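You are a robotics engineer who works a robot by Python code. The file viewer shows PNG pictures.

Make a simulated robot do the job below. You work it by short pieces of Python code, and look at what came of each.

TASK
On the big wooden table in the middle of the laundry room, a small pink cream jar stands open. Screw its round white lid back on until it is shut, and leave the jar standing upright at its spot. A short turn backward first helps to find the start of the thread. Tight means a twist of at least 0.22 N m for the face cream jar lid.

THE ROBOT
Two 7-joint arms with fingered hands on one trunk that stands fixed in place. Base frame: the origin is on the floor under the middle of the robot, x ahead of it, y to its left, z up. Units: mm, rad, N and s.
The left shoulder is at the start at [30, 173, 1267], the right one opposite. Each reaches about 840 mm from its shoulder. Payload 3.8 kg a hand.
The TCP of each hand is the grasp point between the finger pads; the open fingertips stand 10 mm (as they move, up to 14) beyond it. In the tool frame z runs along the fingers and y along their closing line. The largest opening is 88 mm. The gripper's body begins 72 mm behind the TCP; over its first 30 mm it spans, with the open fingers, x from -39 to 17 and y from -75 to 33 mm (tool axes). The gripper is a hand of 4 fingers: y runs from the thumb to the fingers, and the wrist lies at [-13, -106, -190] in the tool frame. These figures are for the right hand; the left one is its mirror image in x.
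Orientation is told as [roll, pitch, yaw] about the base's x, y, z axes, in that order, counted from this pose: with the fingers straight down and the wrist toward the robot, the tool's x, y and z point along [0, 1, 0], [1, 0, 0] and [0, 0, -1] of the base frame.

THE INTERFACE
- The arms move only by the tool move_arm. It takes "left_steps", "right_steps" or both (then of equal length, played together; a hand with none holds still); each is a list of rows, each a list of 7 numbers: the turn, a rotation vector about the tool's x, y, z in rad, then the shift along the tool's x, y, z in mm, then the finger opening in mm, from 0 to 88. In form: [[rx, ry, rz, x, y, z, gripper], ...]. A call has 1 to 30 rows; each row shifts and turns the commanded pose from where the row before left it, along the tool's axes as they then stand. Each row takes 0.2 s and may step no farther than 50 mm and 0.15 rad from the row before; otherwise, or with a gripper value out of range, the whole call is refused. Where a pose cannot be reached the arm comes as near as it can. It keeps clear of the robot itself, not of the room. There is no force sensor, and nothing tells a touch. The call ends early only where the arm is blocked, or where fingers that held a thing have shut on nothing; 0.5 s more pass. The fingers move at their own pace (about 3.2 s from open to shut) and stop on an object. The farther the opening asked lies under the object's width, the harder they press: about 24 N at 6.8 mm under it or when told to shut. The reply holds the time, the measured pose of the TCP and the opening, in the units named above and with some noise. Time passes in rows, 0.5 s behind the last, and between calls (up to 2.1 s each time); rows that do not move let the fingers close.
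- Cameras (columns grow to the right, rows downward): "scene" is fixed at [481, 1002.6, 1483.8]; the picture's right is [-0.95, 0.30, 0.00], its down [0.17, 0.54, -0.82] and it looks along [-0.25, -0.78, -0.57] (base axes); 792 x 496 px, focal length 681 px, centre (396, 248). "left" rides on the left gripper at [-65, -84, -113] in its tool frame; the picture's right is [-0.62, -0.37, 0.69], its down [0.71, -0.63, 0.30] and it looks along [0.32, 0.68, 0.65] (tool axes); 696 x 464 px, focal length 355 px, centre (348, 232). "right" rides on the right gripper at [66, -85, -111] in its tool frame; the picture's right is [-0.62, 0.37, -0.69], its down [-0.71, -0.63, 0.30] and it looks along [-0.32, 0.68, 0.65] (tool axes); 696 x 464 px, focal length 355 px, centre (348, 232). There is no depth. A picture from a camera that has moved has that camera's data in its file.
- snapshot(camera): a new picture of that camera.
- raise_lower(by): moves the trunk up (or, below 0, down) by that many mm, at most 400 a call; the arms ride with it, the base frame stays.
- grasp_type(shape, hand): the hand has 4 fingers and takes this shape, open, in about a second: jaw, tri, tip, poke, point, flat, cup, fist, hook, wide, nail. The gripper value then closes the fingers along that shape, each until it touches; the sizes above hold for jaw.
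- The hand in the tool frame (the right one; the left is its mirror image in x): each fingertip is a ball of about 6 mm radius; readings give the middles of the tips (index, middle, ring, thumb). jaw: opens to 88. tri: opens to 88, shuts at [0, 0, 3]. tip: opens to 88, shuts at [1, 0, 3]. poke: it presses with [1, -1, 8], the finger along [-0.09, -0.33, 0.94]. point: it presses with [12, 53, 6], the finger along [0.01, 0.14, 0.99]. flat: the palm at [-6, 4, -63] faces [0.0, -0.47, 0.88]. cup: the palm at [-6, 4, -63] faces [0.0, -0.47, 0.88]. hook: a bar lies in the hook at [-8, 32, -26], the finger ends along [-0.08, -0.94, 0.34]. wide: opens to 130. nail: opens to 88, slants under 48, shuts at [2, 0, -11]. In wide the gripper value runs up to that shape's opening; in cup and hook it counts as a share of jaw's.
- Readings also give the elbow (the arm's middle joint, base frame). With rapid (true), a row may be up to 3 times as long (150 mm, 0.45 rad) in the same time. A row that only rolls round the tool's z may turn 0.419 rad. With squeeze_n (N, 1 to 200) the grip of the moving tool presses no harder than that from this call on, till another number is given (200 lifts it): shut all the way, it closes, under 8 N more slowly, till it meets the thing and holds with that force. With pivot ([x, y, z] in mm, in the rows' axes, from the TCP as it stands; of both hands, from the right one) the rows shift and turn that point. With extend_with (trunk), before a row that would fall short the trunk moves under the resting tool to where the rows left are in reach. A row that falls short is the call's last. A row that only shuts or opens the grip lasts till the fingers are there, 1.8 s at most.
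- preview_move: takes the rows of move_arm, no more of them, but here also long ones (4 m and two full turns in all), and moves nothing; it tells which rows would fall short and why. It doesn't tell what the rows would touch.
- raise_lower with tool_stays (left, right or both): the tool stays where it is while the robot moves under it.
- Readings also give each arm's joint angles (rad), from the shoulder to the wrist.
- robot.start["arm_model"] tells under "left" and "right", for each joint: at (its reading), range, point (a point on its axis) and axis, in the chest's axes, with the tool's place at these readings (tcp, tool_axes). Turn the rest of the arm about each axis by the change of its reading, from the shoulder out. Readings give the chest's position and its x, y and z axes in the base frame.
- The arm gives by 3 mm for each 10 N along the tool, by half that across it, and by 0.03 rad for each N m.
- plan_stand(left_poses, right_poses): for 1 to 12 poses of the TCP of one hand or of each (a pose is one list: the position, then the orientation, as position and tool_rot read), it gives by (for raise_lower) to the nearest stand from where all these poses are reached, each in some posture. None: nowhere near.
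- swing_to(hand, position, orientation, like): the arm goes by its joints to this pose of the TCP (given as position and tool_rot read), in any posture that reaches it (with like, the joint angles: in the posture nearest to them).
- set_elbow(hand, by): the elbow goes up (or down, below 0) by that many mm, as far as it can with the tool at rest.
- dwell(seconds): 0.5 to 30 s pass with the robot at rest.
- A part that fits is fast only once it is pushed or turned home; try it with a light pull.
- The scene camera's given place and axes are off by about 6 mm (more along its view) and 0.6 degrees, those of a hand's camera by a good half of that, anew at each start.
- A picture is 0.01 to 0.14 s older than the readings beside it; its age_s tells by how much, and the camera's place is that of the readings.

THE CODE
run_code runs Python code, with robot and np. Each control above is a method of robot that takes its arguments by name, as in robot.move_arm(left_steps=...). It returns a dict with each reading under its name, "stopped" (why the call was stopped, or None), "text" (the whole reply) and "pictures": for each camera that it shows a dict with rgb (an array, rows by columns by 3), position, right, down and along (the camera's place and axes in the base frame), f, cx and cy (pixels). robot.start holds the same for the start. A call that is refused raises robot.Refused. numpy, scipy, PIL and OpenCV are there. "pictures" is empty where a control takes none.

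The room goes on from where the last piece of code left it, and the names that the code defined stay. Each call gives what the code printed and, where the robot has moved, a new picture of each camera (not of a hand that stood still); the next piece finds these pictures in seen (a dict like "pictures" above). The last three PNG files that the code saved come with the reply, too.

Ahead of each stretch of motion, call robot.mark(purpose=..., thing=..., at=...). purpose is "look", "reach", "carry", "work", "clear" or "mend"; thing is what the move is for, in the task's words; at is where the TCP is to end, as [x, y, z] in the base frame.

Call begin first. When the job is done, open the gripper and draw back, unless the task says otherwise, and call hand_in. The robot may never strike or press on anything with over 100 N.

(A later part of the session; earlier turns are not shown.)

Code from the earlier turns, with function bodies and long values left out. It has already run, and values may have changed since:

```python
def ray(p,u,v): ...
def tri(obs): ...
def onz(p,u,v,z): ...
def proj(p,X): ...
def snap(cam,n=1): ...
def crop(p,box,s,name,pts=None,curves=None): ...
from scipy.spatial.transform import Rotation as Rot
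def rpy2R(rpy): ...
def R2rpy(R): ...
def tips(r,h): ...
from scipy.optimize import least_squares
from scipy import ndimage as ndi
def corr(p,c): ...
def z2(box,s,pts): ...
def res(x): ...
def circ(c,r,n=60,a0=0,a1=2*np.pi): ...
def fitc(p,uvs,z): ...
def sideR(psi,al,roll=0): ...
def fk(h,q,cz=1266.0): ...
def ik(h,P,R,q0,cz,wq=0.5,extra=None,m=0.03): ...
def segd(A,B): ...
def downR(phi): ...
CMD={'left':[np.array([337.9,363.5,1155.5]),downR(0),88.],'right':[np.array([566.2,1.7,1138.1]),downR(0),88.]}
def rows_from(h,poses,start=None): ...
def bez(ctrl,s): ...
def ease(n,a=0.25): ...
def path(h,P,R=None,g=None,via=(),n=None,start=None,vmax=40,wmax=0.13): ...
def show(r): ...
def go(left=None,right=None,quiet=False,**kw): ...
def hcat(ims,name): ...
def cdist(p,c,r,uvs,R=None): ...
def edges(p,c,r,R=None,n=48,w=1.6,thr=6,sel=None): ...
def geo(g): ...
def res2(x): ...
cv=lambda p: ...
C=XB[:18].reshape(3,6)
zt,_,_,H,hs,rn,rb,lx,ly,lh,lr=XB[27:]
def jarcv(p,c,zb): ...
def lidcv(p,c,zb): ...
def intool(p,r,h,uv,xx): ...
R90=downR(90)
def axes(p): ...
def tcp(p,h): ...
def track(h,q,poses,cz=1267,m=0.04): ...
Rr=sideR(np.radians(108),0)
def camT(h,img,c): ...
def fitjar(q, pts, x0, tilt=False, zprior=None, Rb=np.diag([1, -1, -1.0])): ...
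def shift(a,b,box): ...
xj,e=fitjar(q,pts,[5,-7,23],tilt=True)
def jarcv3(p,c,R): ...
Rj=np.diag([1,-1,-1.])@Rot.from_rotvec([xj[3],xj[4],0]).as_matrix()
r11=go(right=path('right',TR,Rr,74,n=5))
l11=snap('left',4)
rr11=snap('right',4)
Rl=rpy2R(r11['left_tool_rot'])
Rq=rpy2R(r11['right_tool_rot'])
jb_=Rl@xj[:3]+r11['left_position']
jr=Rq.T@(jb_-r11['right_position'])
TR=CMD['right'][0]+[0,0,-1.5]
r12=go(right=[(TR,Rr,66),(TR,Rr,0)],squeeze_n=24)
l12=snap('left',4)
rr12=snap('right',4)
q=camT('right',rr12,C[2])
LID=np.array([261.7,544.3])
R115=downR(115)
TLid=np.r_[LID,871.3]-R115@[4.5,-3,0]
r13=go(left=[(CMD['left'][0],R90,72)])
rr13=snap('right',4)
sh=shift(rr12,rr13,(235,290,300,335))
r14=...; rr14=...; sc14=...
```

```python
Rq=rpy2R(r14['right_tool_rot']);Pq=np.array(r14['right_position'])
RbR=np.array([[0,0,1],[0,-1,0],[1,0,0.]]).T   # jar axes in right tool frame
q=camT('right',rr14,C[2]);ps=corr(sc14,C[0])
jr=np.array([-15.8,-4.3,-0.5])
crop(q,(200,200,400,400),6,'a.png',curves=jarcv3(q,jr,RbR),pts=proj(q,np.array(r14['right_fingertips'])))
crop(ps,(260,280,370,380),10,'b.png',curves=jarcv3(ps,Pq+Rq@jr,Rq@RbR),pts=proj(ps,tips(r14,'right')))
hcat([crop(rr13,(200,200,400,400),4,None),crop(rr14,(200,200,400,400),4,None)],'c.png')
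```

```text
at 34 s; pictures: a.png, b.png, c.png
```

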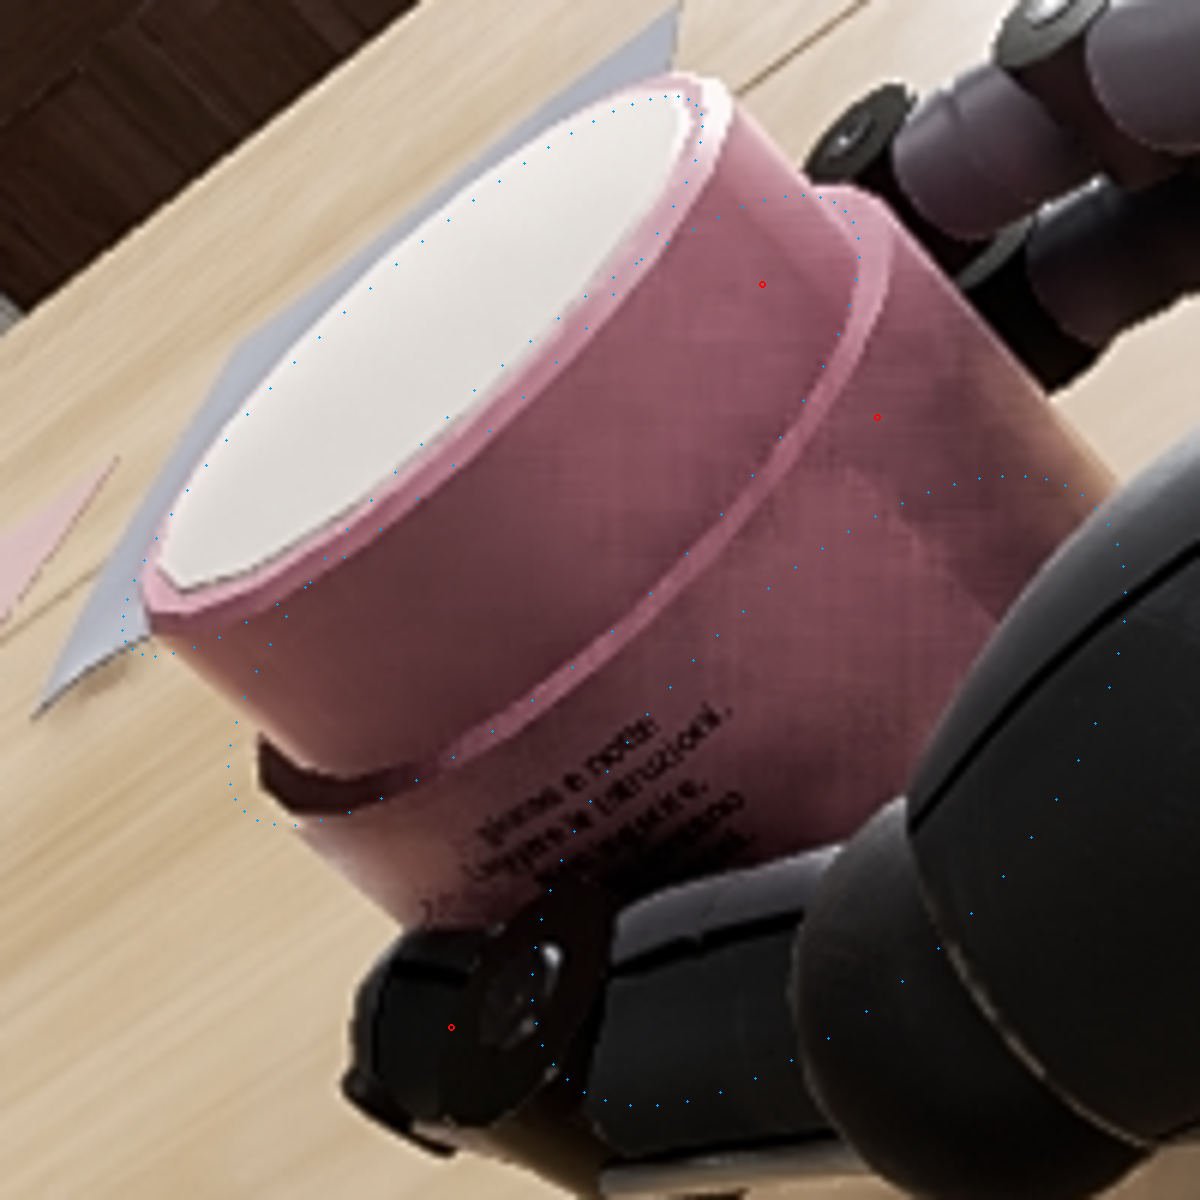

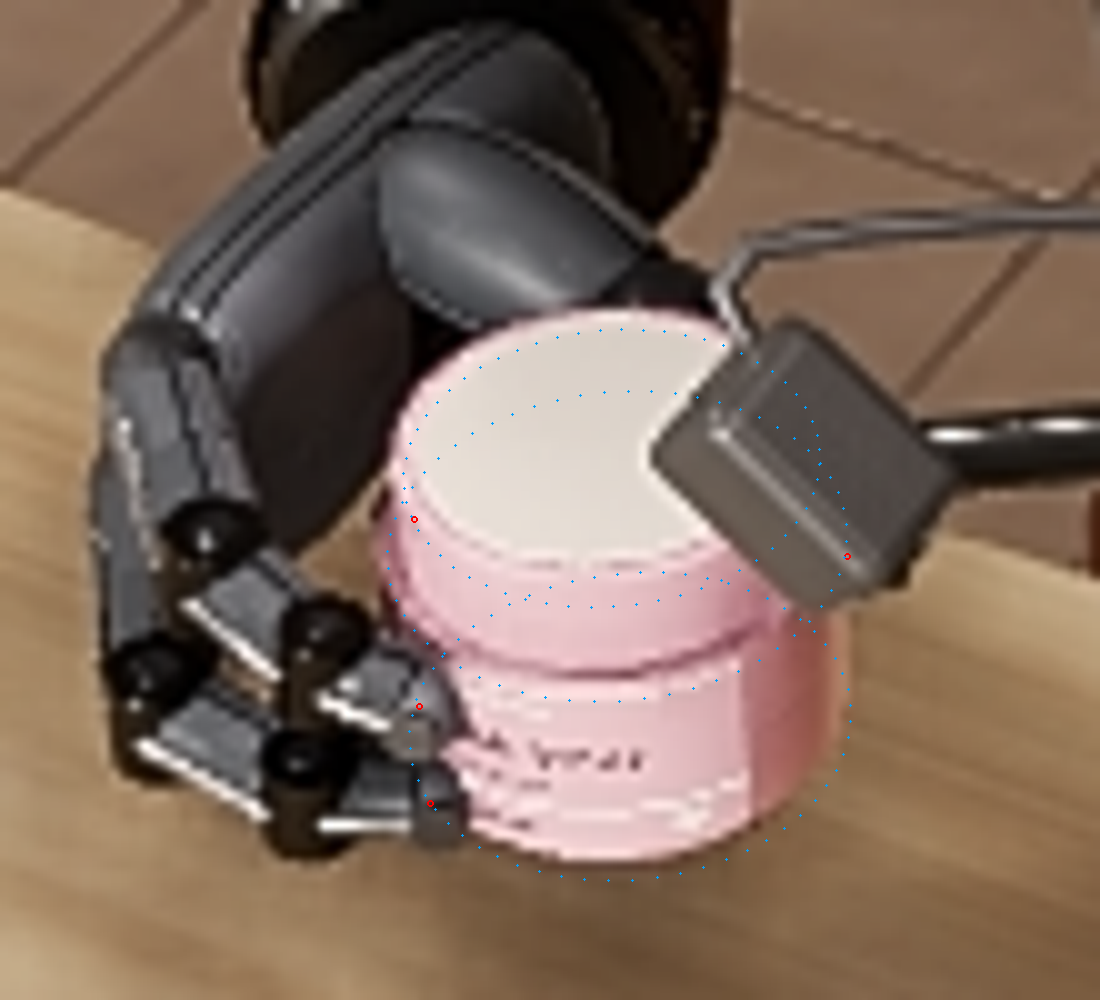

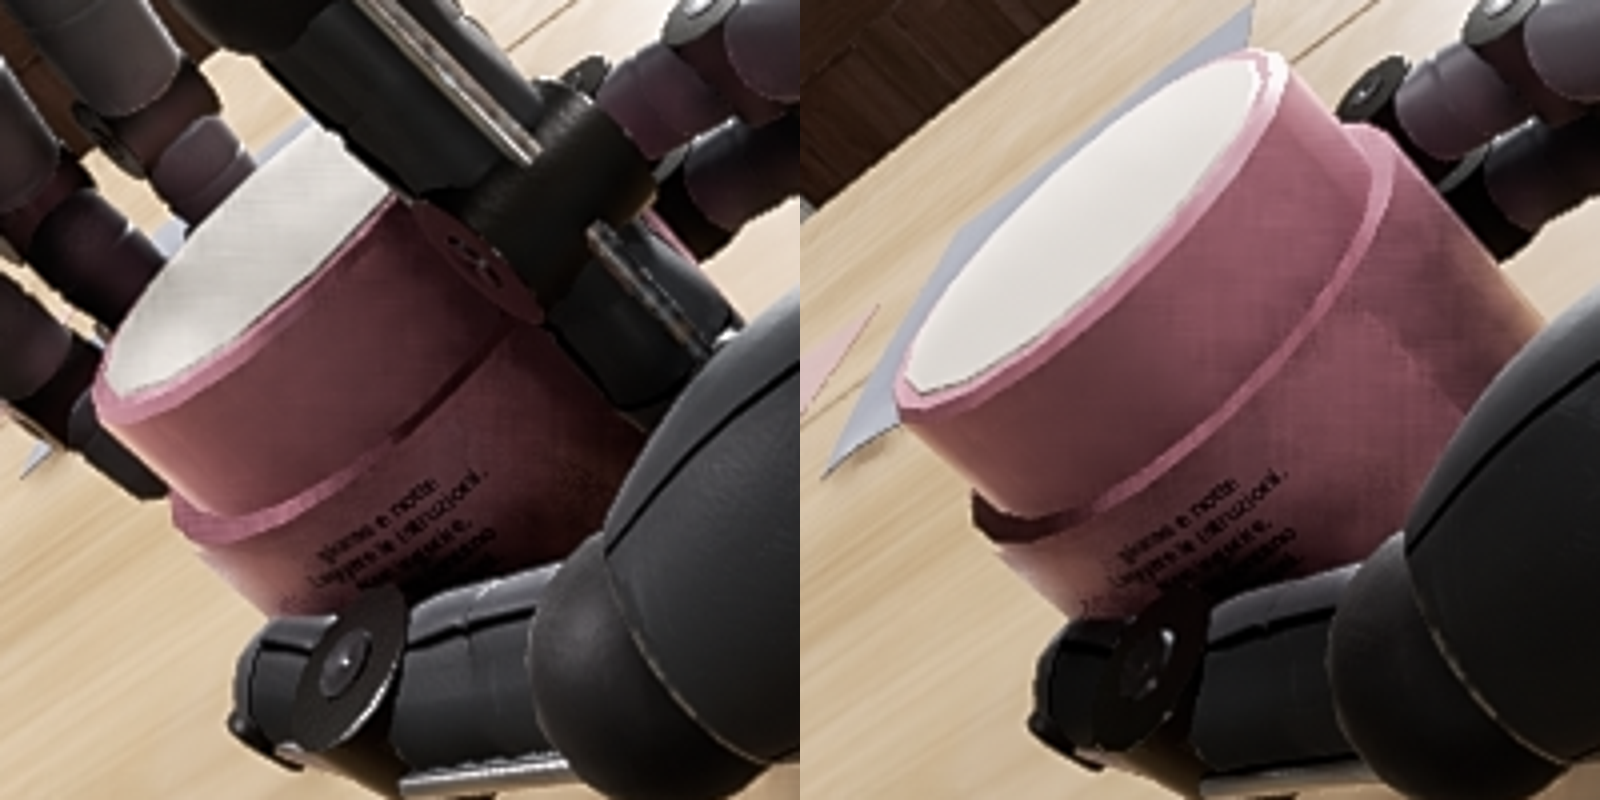

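```python
rt=z2((200,200),6,[(680,72),(560,120),(420,222),(280,358),(180,490),(141,590),(170,615),(280,592),(420,500),(560,370),(670,240),(733,110)])
rs=z2((200,200),6,[(888,210),(882,315),(780,490),(630,645),(470,765),(330,815),(262,790)])
sil_b=z2((200,200),6,[(940,265),(1050,392),(1110,476),(310,838),(400,925)]);sil_n=z2((200,200),6,[(750,118),(805,180),(175,657),(250,727)])
st_=z2((260,280),10,[(620,306),(500,330),(415,400),(388,470),(450,548),(580,582),(700,558)]);sb_=z2((260,280),10,[(610,862),(500,838),(730,838),(815,770)]);ss_=z2((260,280),10,[(600,682),(480,663),(720,655),(372,530)])
def sild(p,c,a,r,uvs):
    out=[]
    for u,v in uvs:
        o,d=ray(p,u,v);n=np.cross(d,a);n/=np.linalg.norm(n);out.append((abs((c-o)@n)-r)*p['f']/np.linalg.norm(c-o))
    return np.array(out)
def f(x,ws):
    R=RbR@Rot.from_rotvec([x[3],x[4],0]).as_matrix();a=R[:,2];top=x[:3];dn=x[5];r_n,r_b=x[6],x[7]
    r=[cdist(q,top,r_n,rt,R),cdist(q,top-a*dn,r_b,rs,R),sild(q,top-a*20,a,r_b,sil_b),sild(q,top-a*5,a,r_n,sil_n),[(r_n-24.6)/.1,(r_b-27.5)/.2,(dn-12.4)/1,(x[11]-42)/1.5],x[8:11]/1.5]
    W=Pq+Rq@top+x[8:11];A=Rq@R
    r+=[ws*cdist(ps,W,r_n,st_,A),ws*cdist(ps,W-A[:,2]*dn,r_b,ss_,A),ws*cdist(ps,W-A[:,2]*x[11],r_b-.5,sb_,A)]
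    return np.concatenate(r)
for ws in (0,2):
    s=least_squares(f,np.r_[28,-2,-2,0,0,12.4,24.6,27.5,0,0,0,42],args=(ws,),x_scale='jac');R=RbR@Rot.from_rotvec([s.x[3],s.x[4],0]).as_matrix()
    print(s.x,np.std(s.fun),'axis tool',R[:,2],'world',Rq@R[:,2],Pq+Rq@s.x[:3],np.sqrt(np.diag(np.linalg.inv(s.jac.T@s.jac)))[:5]*.5)
JT=s.x.copy();JR=R.copy()
T=TLid+[0,0.3,0]
r15=go(left=path('left',T,R115,68,n=4))
l15=snap('left',4);sc15=snap('scene',4)
ql_=camT('left',l15,C[1]);Rl=rpy2R(r15['left_tool_rot']);c=Rl.T@(np.array([lx,ly,zt])-r15['left_position']);print(c)
RbL=np.diag([1,-1,-1.])
def lidcv3(p,c,R): return [proj(p,circ([0,0,hh],rr)@R.T+c) for hh,rr in ((lh,lr),(0,lr+.3))]
hcat([crop(ql_,(260,210,470,420),4,None,curves=lidcv3(ql_,c,RbL)),crop(sc15,(400,380,510,496),7,None)],'a.png')
```

```text
[28.883 -4.022 -3.839 -0.003 -0.029 13.254 24.574 27.576  0.     0.     0.    42.   ] 0.5206308148237135 axis tool [ 1.    -0.003 -0.029] world [ 0.008 -0.024  1.   ] [369.609 392.038 945.709] [0.117 0.224 0.327 0.003 0.003]
[28.845 -3.978 -3.761 -0.001 -0.026 13.29  24.612 27.598 -0.307  0.086  0.477 42.378] 0.6232883689217275 axis tool [ 1.    -0.001 -0.026] world [ 0.008 -0.02   1.   ] [369.627 392.125 945.67 ] [0.106 0.195 0.283 0.003 0.003]
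left [265.0, 550.3, 871.7] dp [0.489 1.079 0.4  ] drot [-3.1 -0.4 -3.1] open 66.0 
  tips [[-5.6, 39.8, 3.7], [9.1, 40.2, 2.7], [22.9, 41.4, 0.0], [0.1, -40.5, 2.2]] 
  q [-0.035, 0.799, -1.107, 2.037, 2.409, -0.241, -1.134] elbow [269.8, 267.9, 1301.6]
right [372.2, 396.8, 916.8] dp [-1.466 -0.276  0.478] drot [-4.5  1.7 -0.2] open 48.2 
  tips [[7.6, 25.5, 2.8], [-7.8, 25.6, 3.4], [-20.8, -4.2, -54.8], [-0.7, -34.5, 2.5]] 
  q [-0.684, 1.531, 0.049, 1.468, -0.55, -1.091, 1.487] elbow [279.4, 28.9, 1155.9]
t 35.8 chest [-1.0, 0.4, 1107.4] stopped None
[ 5.497 -3.982 10.532]
at 36 s; pictures: scene, left, a.png
```

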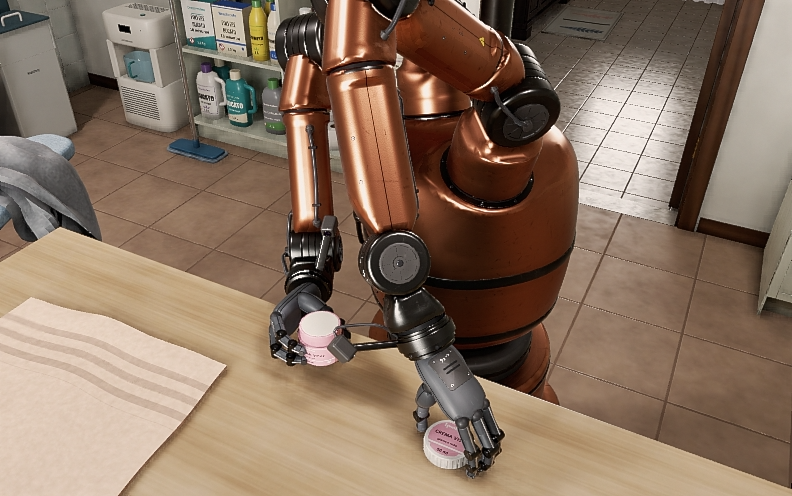

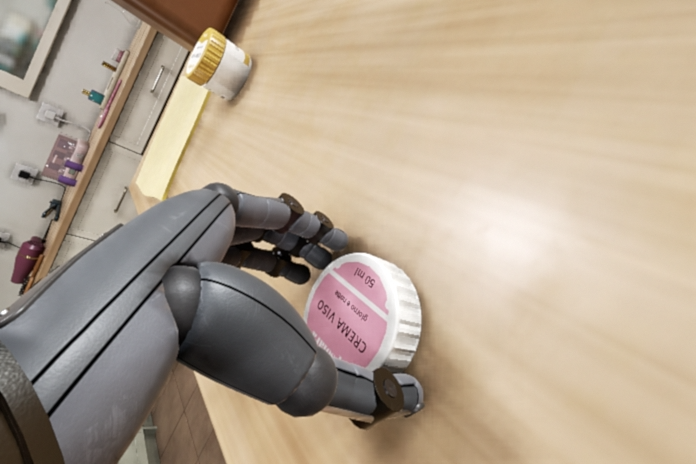

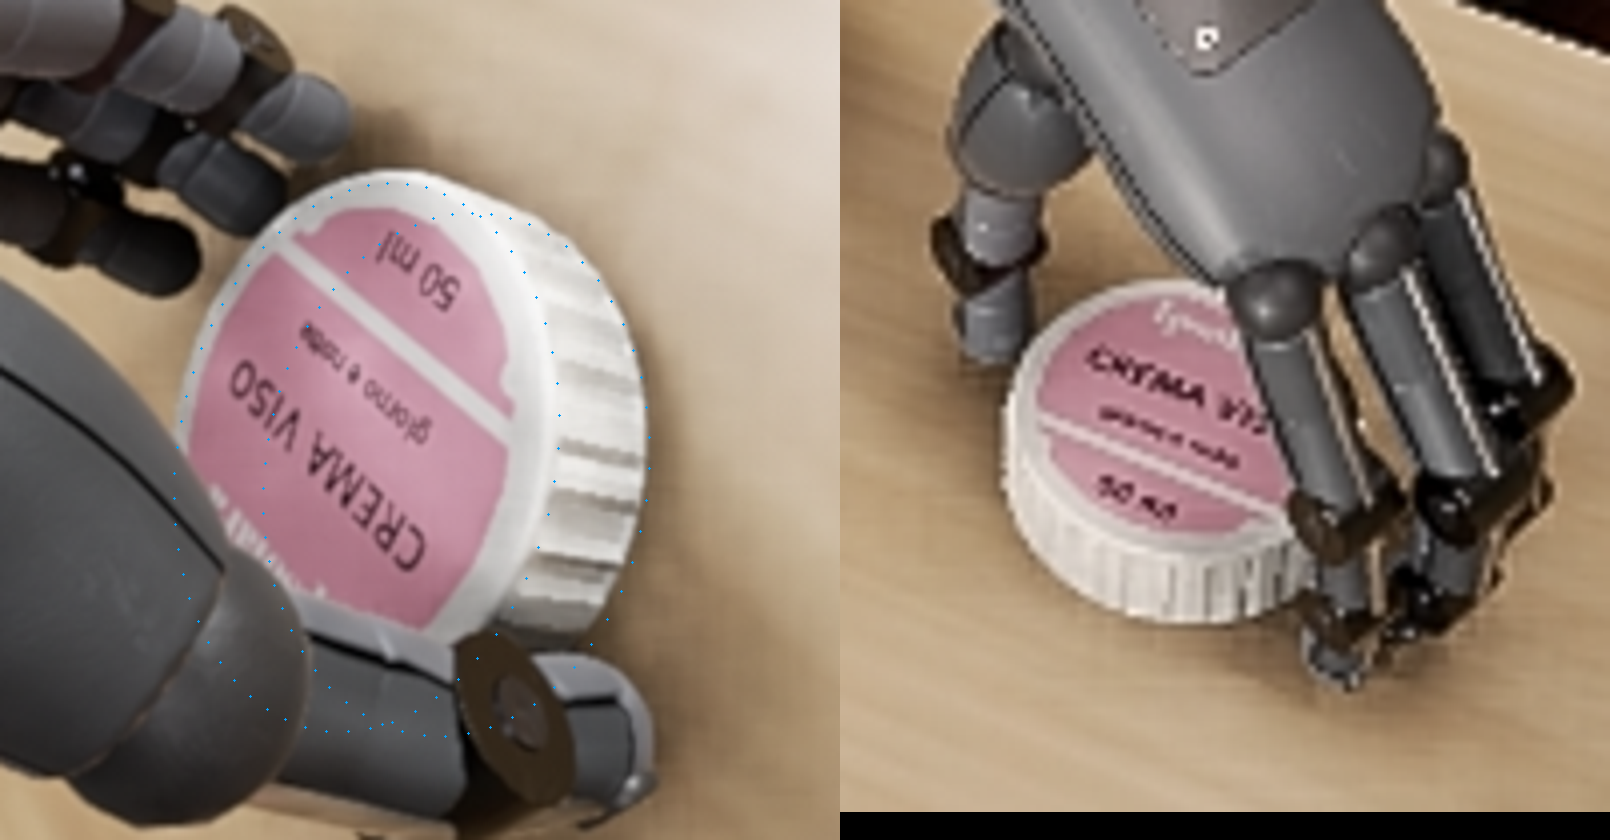

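```python
T=CMD['left'][0]
r16=go(left=[(T,R115,0)],squeeze_n=14)
l16=snap('left',3)
robot.mark(purpose='carry',thing='round white lid',at=[372,398,953])
r17=go(left=path('left',T+[0,0,12],n=3))
l17=snap('left',5);sc17=snap('scene',5);print(shift(l16,l17,(325,270,400,350)))
ql_=camT('left',l17,C[1])
def tipc(r):
    t=np.array(r['left_fingertips'])[:,:2];s=least_squares(lambda q:np.linalg.norm(t-q[:2],axis=1)-q[2],[4,0,30]);return s.x,s.fun
print(tipc(r16),tipc(r17))
c=np.r_[tipc(r17)[0][:2],10.5]
Rl=rpy2R(r17['left_tool_rot']);ps=corr(sc17,C[0])
hcat([crop(ql_,(280,230,450,410),5,None,curves=lidcv3(ql_,c,RbL)),crop(ps,(400,380,500,480),8,None,curves=lidcv3(ps,Rl@c+r17['left_position'],Rl@RbL))],'a.png')
```

```text
left [263.9, 549.3, 870.7] dp [-0.611  0.079 -0.6  ] drot [-4.   1.5 -3.1] open 48.6 
  tips [[-5.0, 30.5, 3.5], [9.4, 31.9, 3.1], [23.4, 27.2, -0.2], [-1.0, -31.1, 2.2]] 
  q [-0.037, 0.801, -1.107, 2.039, 2.41, -0.239, -1.133] elbow [271.7, 266.1, 1299.6]
right [372.2, 396.8, 916.7] dp [-1.466 -0.276  0.378] drot [-4.5  1.7 -0.2] open 48.2 
  tips [[7.6, 25.5, 2.8], [-7.8, 25.6, 3.4], [-20.8, -4.2, -54.8], [-0.7, -34.5, 2.5]] 
  q [-0.684, 1.531, 0.049, 1.468, -0.55, -1.091, 1.487] elbow [279.4, 28.9, 1155.9]
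t 37.0 chest [-0.9, 0.5, 1107.4] stopped None
left [264.0, 549.7, 882.4] dp [-0.511  0.479 -0.9  ] drot [-4.   1.5 -3.1] open 47.7 
  tips [[-5.0, 30.5, 3.5], [9.4, 31.9, 3.1], [23.4, 27.2, -0.2], [-1.0, -31.1, 2.2]] 
  q [-0.056, 0.761, -1.117, 2.044, 2.395, -0.269, -1.145] elbow [265.0, 269.5, 1310.7]
right [372.2, 396.7, 916.8] dp [-1.466 -0.376  0.478] drot [-1.4  1.7 -1.2] open 48.2 
  tips [[7.6, 25.5, 2.8], [-7.8, 25.6, 3.4], [-20.8, -4.2, -54.8], [-0.7, -34.5, 2.5]] 
  q [-0.684, 1.531, 0.049, 1.468, -0.55, -1.091, 1.487] elbow [279.4, 28.9, 1155.9]
t 38.0 chest [-1.0, 0.4, 1107.4] stopped None
[0.838 0.958]
(array([ 5.878,  0.216, 32.073]), array([ 0.105, -0.194,  0.1  , -0.011])) (array([ 5.878,  0.216, 32.073]), array([ 0.105, -0.194,  0.1  , -0.011]))
at 38 s; pictures: scene, left, a.png
```

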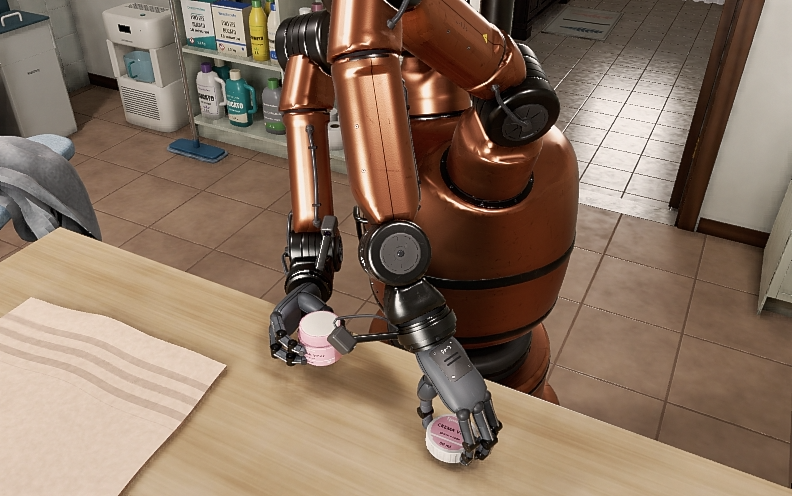

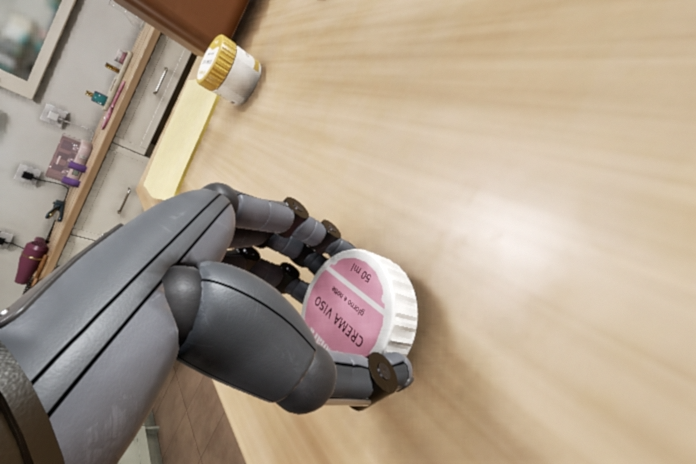

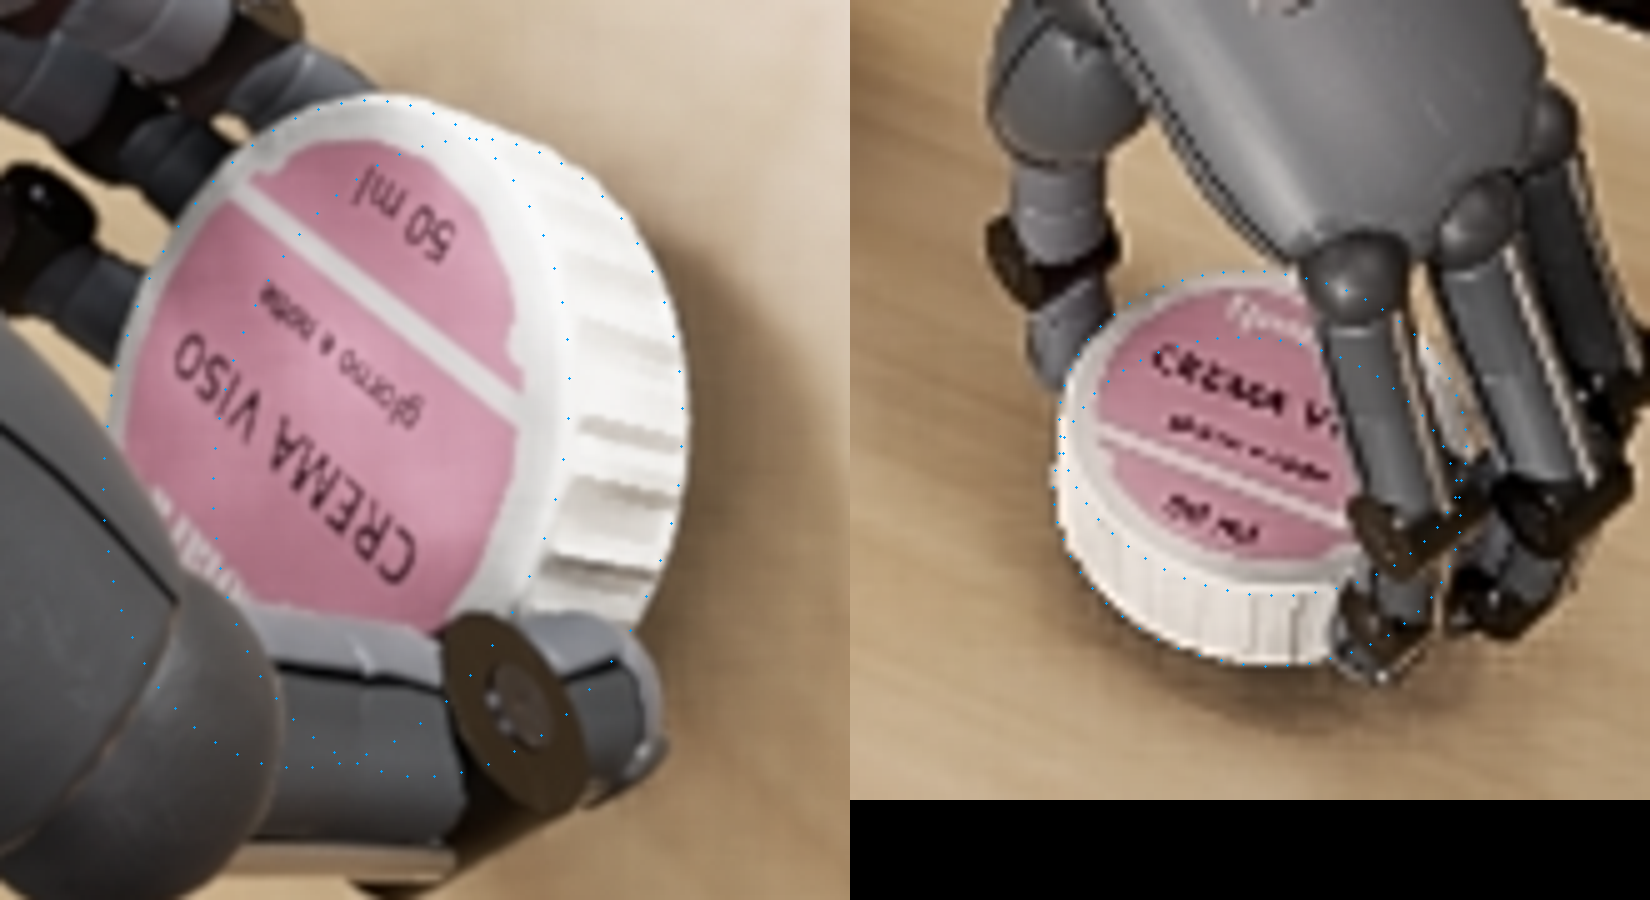

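```python
def samp(img,uv): return ndi.map_coordinates(img,[uv[:,1]-.5,uv[:,0]-.5],order=1,mode='nearest')
def prep(p,s):
    g=np.log(p['rgb'][...,1].astype(float)+20);return ndi.gaussian_filter(g,s)-ndi.gaussian_filter(g,s*2+2)
q15=camT('left',l15,C[1])
e=z2((260,210),4,[(390,171),(320,185),(255,235),(205,315),(182,400),(555,400),(545,520),(515,590)]);eb=z2((260,210),4,[(600,280),(640,370),(645,470),(625,570)])
s=least_squares(lambda c:np.r_[cdist(q15,c-[0,0,lh],lr,e),cdist(q15,c,lr+.3,eb),(c[2]-10.3)/.5],[5,-3,10.5]);c15=s.x;print(c15,np.std(s.fun))
gx,gy=np.meshgrid(np.arange(-26,26,.4),np.arange(-26,26,.4));LP=np.stack([gx.ravel(),gy.ravel(),np.full(gx.size,-lh)],1);LP=LP[np.hypot(LP[:,0],LP[:,1])<24]
uv=proj(q15,LP+c15);keep=(uv[:,1]<345)&((uv[:,0]-305)*1.0>(uv[:,1]-318)*0.75+6);LP=LP[keep];uv=uv[keep]
REF={s_:samp(prep(l15,s_),uv) for s_ in (3,1.5,.8)}
def tracklid(img,x0):
    qq=camT('left',img,C[1]);x=np.array(x0,float)
    for s_ in (3,1.5,.8):
        I=prep(img,s_);a=REF[s_]/REF[s_].std()
        def f(x):
            b=samp(I,proj(qq,LP@Rot.from_rotvec(x[3:]).as_matrix().T+x[:3]));return np.r_[b/b.std()-a,x[3:5]*(1000 if s_==3 else 10),(x[2]-x0[2])*(10 if s_==3 else 1)]
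        s=least_squares(f,x,x_scale=[1,1,1,.03,.03,.03],diff_step=None,loss='soft_l1',f_scale=.5);x=s.x
    return x,np.std(s.fun)
xl,e=tracklid(l17,[5.3,0.3,10.5,0,0,0]);print(tracklid(l16,[5.3,0.3,10.5,0,0,0]),xl,e)
```

```text
[ 4.61  -3.088  9.84 ] 0.7181980314579207
(array([ 4.585, -0.131,  9.058,  0.   , -0.003, -0.016]), np.float64(0.2722224544178011)) [ 4.635 -0.626  9.292  0.001 -0.001 -0.017] 0.23469551034917757
at 38 s; pictures: none, as the robot has not moved
```

```python
LC=np.array([5.0,-0.3,9.5])
JW=np.array([369.8,392.2,945.7])
dR=Rot.from_rotvec([-0.022,-0.007,0]).as_matrix()
Rp=path('right',JW+dR@(CMD['right'][0]-JW),dR@CMD['right'][1],n=8)
T=JW+[0,0,5.5]-R115@LC-[0.8,0.6,0]
p0=CMD['left'][0]
L=path('left',T,via=[p0+[0,0,100],p0+[20,-30,110],T+[0,0,35]],n=14)
print(np.array([l[0]-T for l in L]).round())
r18=go(left=L,right=Rp)
def look(n=4): return snap('left',n),snap('right',n),snap('scene',n)
l18,rr18,sc18=look()
print(tracklid(l18,xl))
def overlay(r,l,rr,sc,name='a.png'):
    Rl=rpy2R(r['left_tool_rot']);Rq=rpy2R(r['right_tool_rot']);Pl=np.array(r['left_position']);Pq=np.array(r['right_position'])
    lw=Pl+Rl@LC;jw=Pq+Rq@JT[:3];print('lid bottom - jar top (readings)',lw-jw)
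    q=camT('right',rr,C[2]);ql=camT('left',l,C[1]);jb=JT[:3]-JR[:,2]*H
    a=crop(q,(170,150,400,380),4,None,curves=jarcv3(q,jb,JR)[:2]+lidcv3(q,Rq.T@(lw-Pq),Rq.T@Rl@RbL))
    b=crop(ql,(290,215,500,445),4,None,curves=jarcv3(ql,Rl.T@(Pq+Rq@jb-Pl),Rl.T@Rq@JR)+lidcv3(ql,LC,RbL))
    hcat([a,b],name)
overlay(r18,l18,rr18,sc18)
```

```text
[[-109.  155.  -72.]
 [-109.  155.  -57.]
 [-107.  152.  -36.]
 [-102.  145.  -13.]
 [ -93.  133.    4.]
 [ -82.  116.   15.]
 [ -67.   95.   22.]
 [ -51.   72.   25.]
 [ -35.   49.   24.]
 [ -19.   27.   21.]
 [  -7.   10.   14.]
 [  -1.    2.    7.]
 [  -0.    0.    2.]
 [   0.    0.    0.]]
left [372.5, 395.2, 961.4] dp [-0.905  1.215  0.7  ] drot [-3.1 -0.4 -3.1] open 47.7 
  tips [[-5.2, 29.3, 3.3], [8.5, 30.8, 3.2], [23.4, 27.2, -0.2], [0.3, -30.7, 3.2]] 
  q [-0.518, 0.644, -1.004, 1.993, 2.513, -0.805, -0.997] elbow [228.5, 182.9, 1364.1]
right [373.7, 395.9, 917.8] dp [-0.172 -0.529  1.551] drot [ 1.3  0.3 -1.2] open 46.2 
  tips [[6.5, 24.1, 3.6], [-7.8, 25.6, 3.4], [-21.0, -3.2, -54.9], [-1.2, -34.1, 3.5]] 
  q [-0.688, 1.522, 0.044, 1.473, -0.548, -1.075, 1.48] elbow [279.9, 26.9, 1163.2]
t 41.3 chest [-0.9, 0.4, 1107.2] stopped None
(array([ 5.32 , -0.848,  9.317,  0.002,  0.013, -0.004]), np.float64(0.28918088565347105))
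lid bottom - jar top (readings) [-2.788  1.103  5.186]
at 41 s; pictures: scene, left, a.png
```

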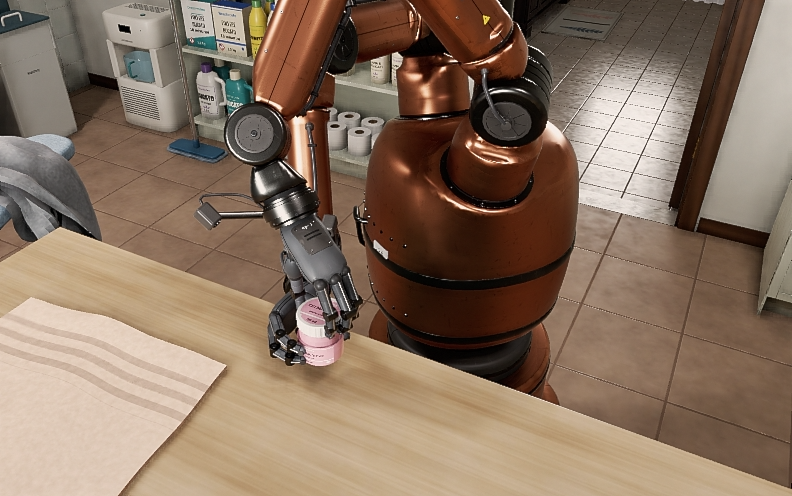

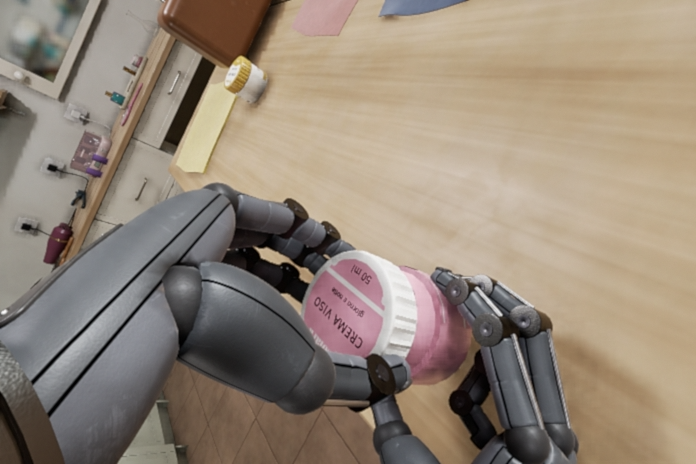

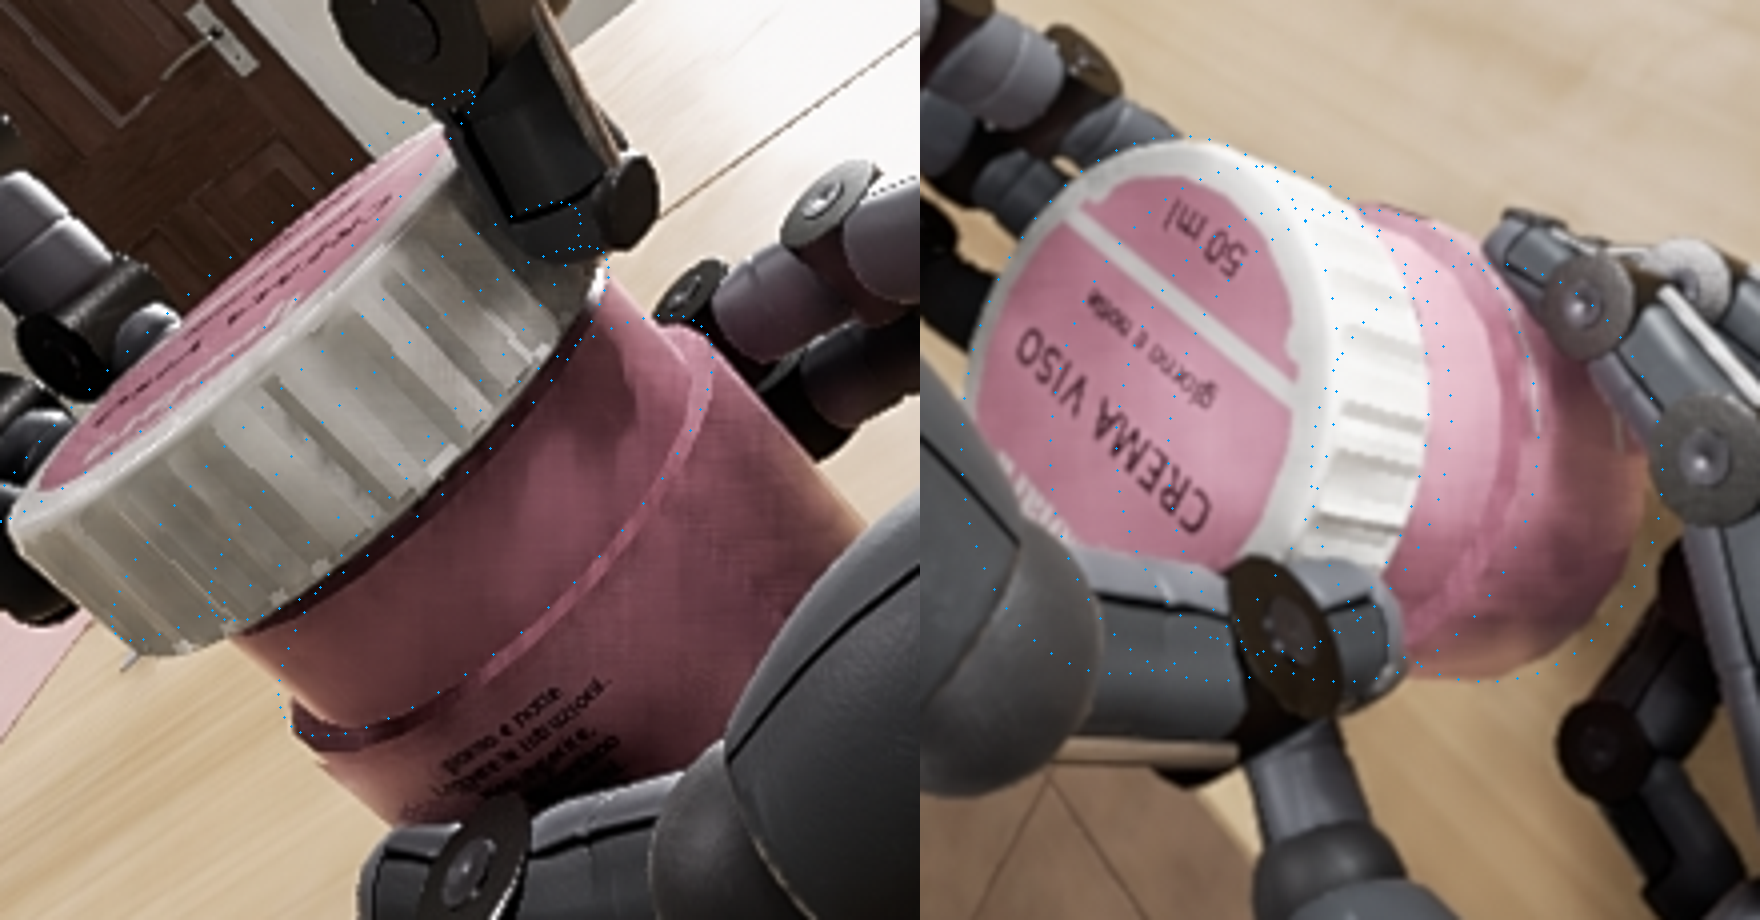

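```python
crop(rr18,(165,170,395,370),6,'a.png');crop(l18,(295,240,485,400),7,'b.png');crop(sc18,(280,290,360,375),12,'c.png')
print(shift(rr14,rr18,(272,315,325,345)))
```

```text
[2.15 1.68]
at 41 s; pictures: a.png, b.png, c.png
```

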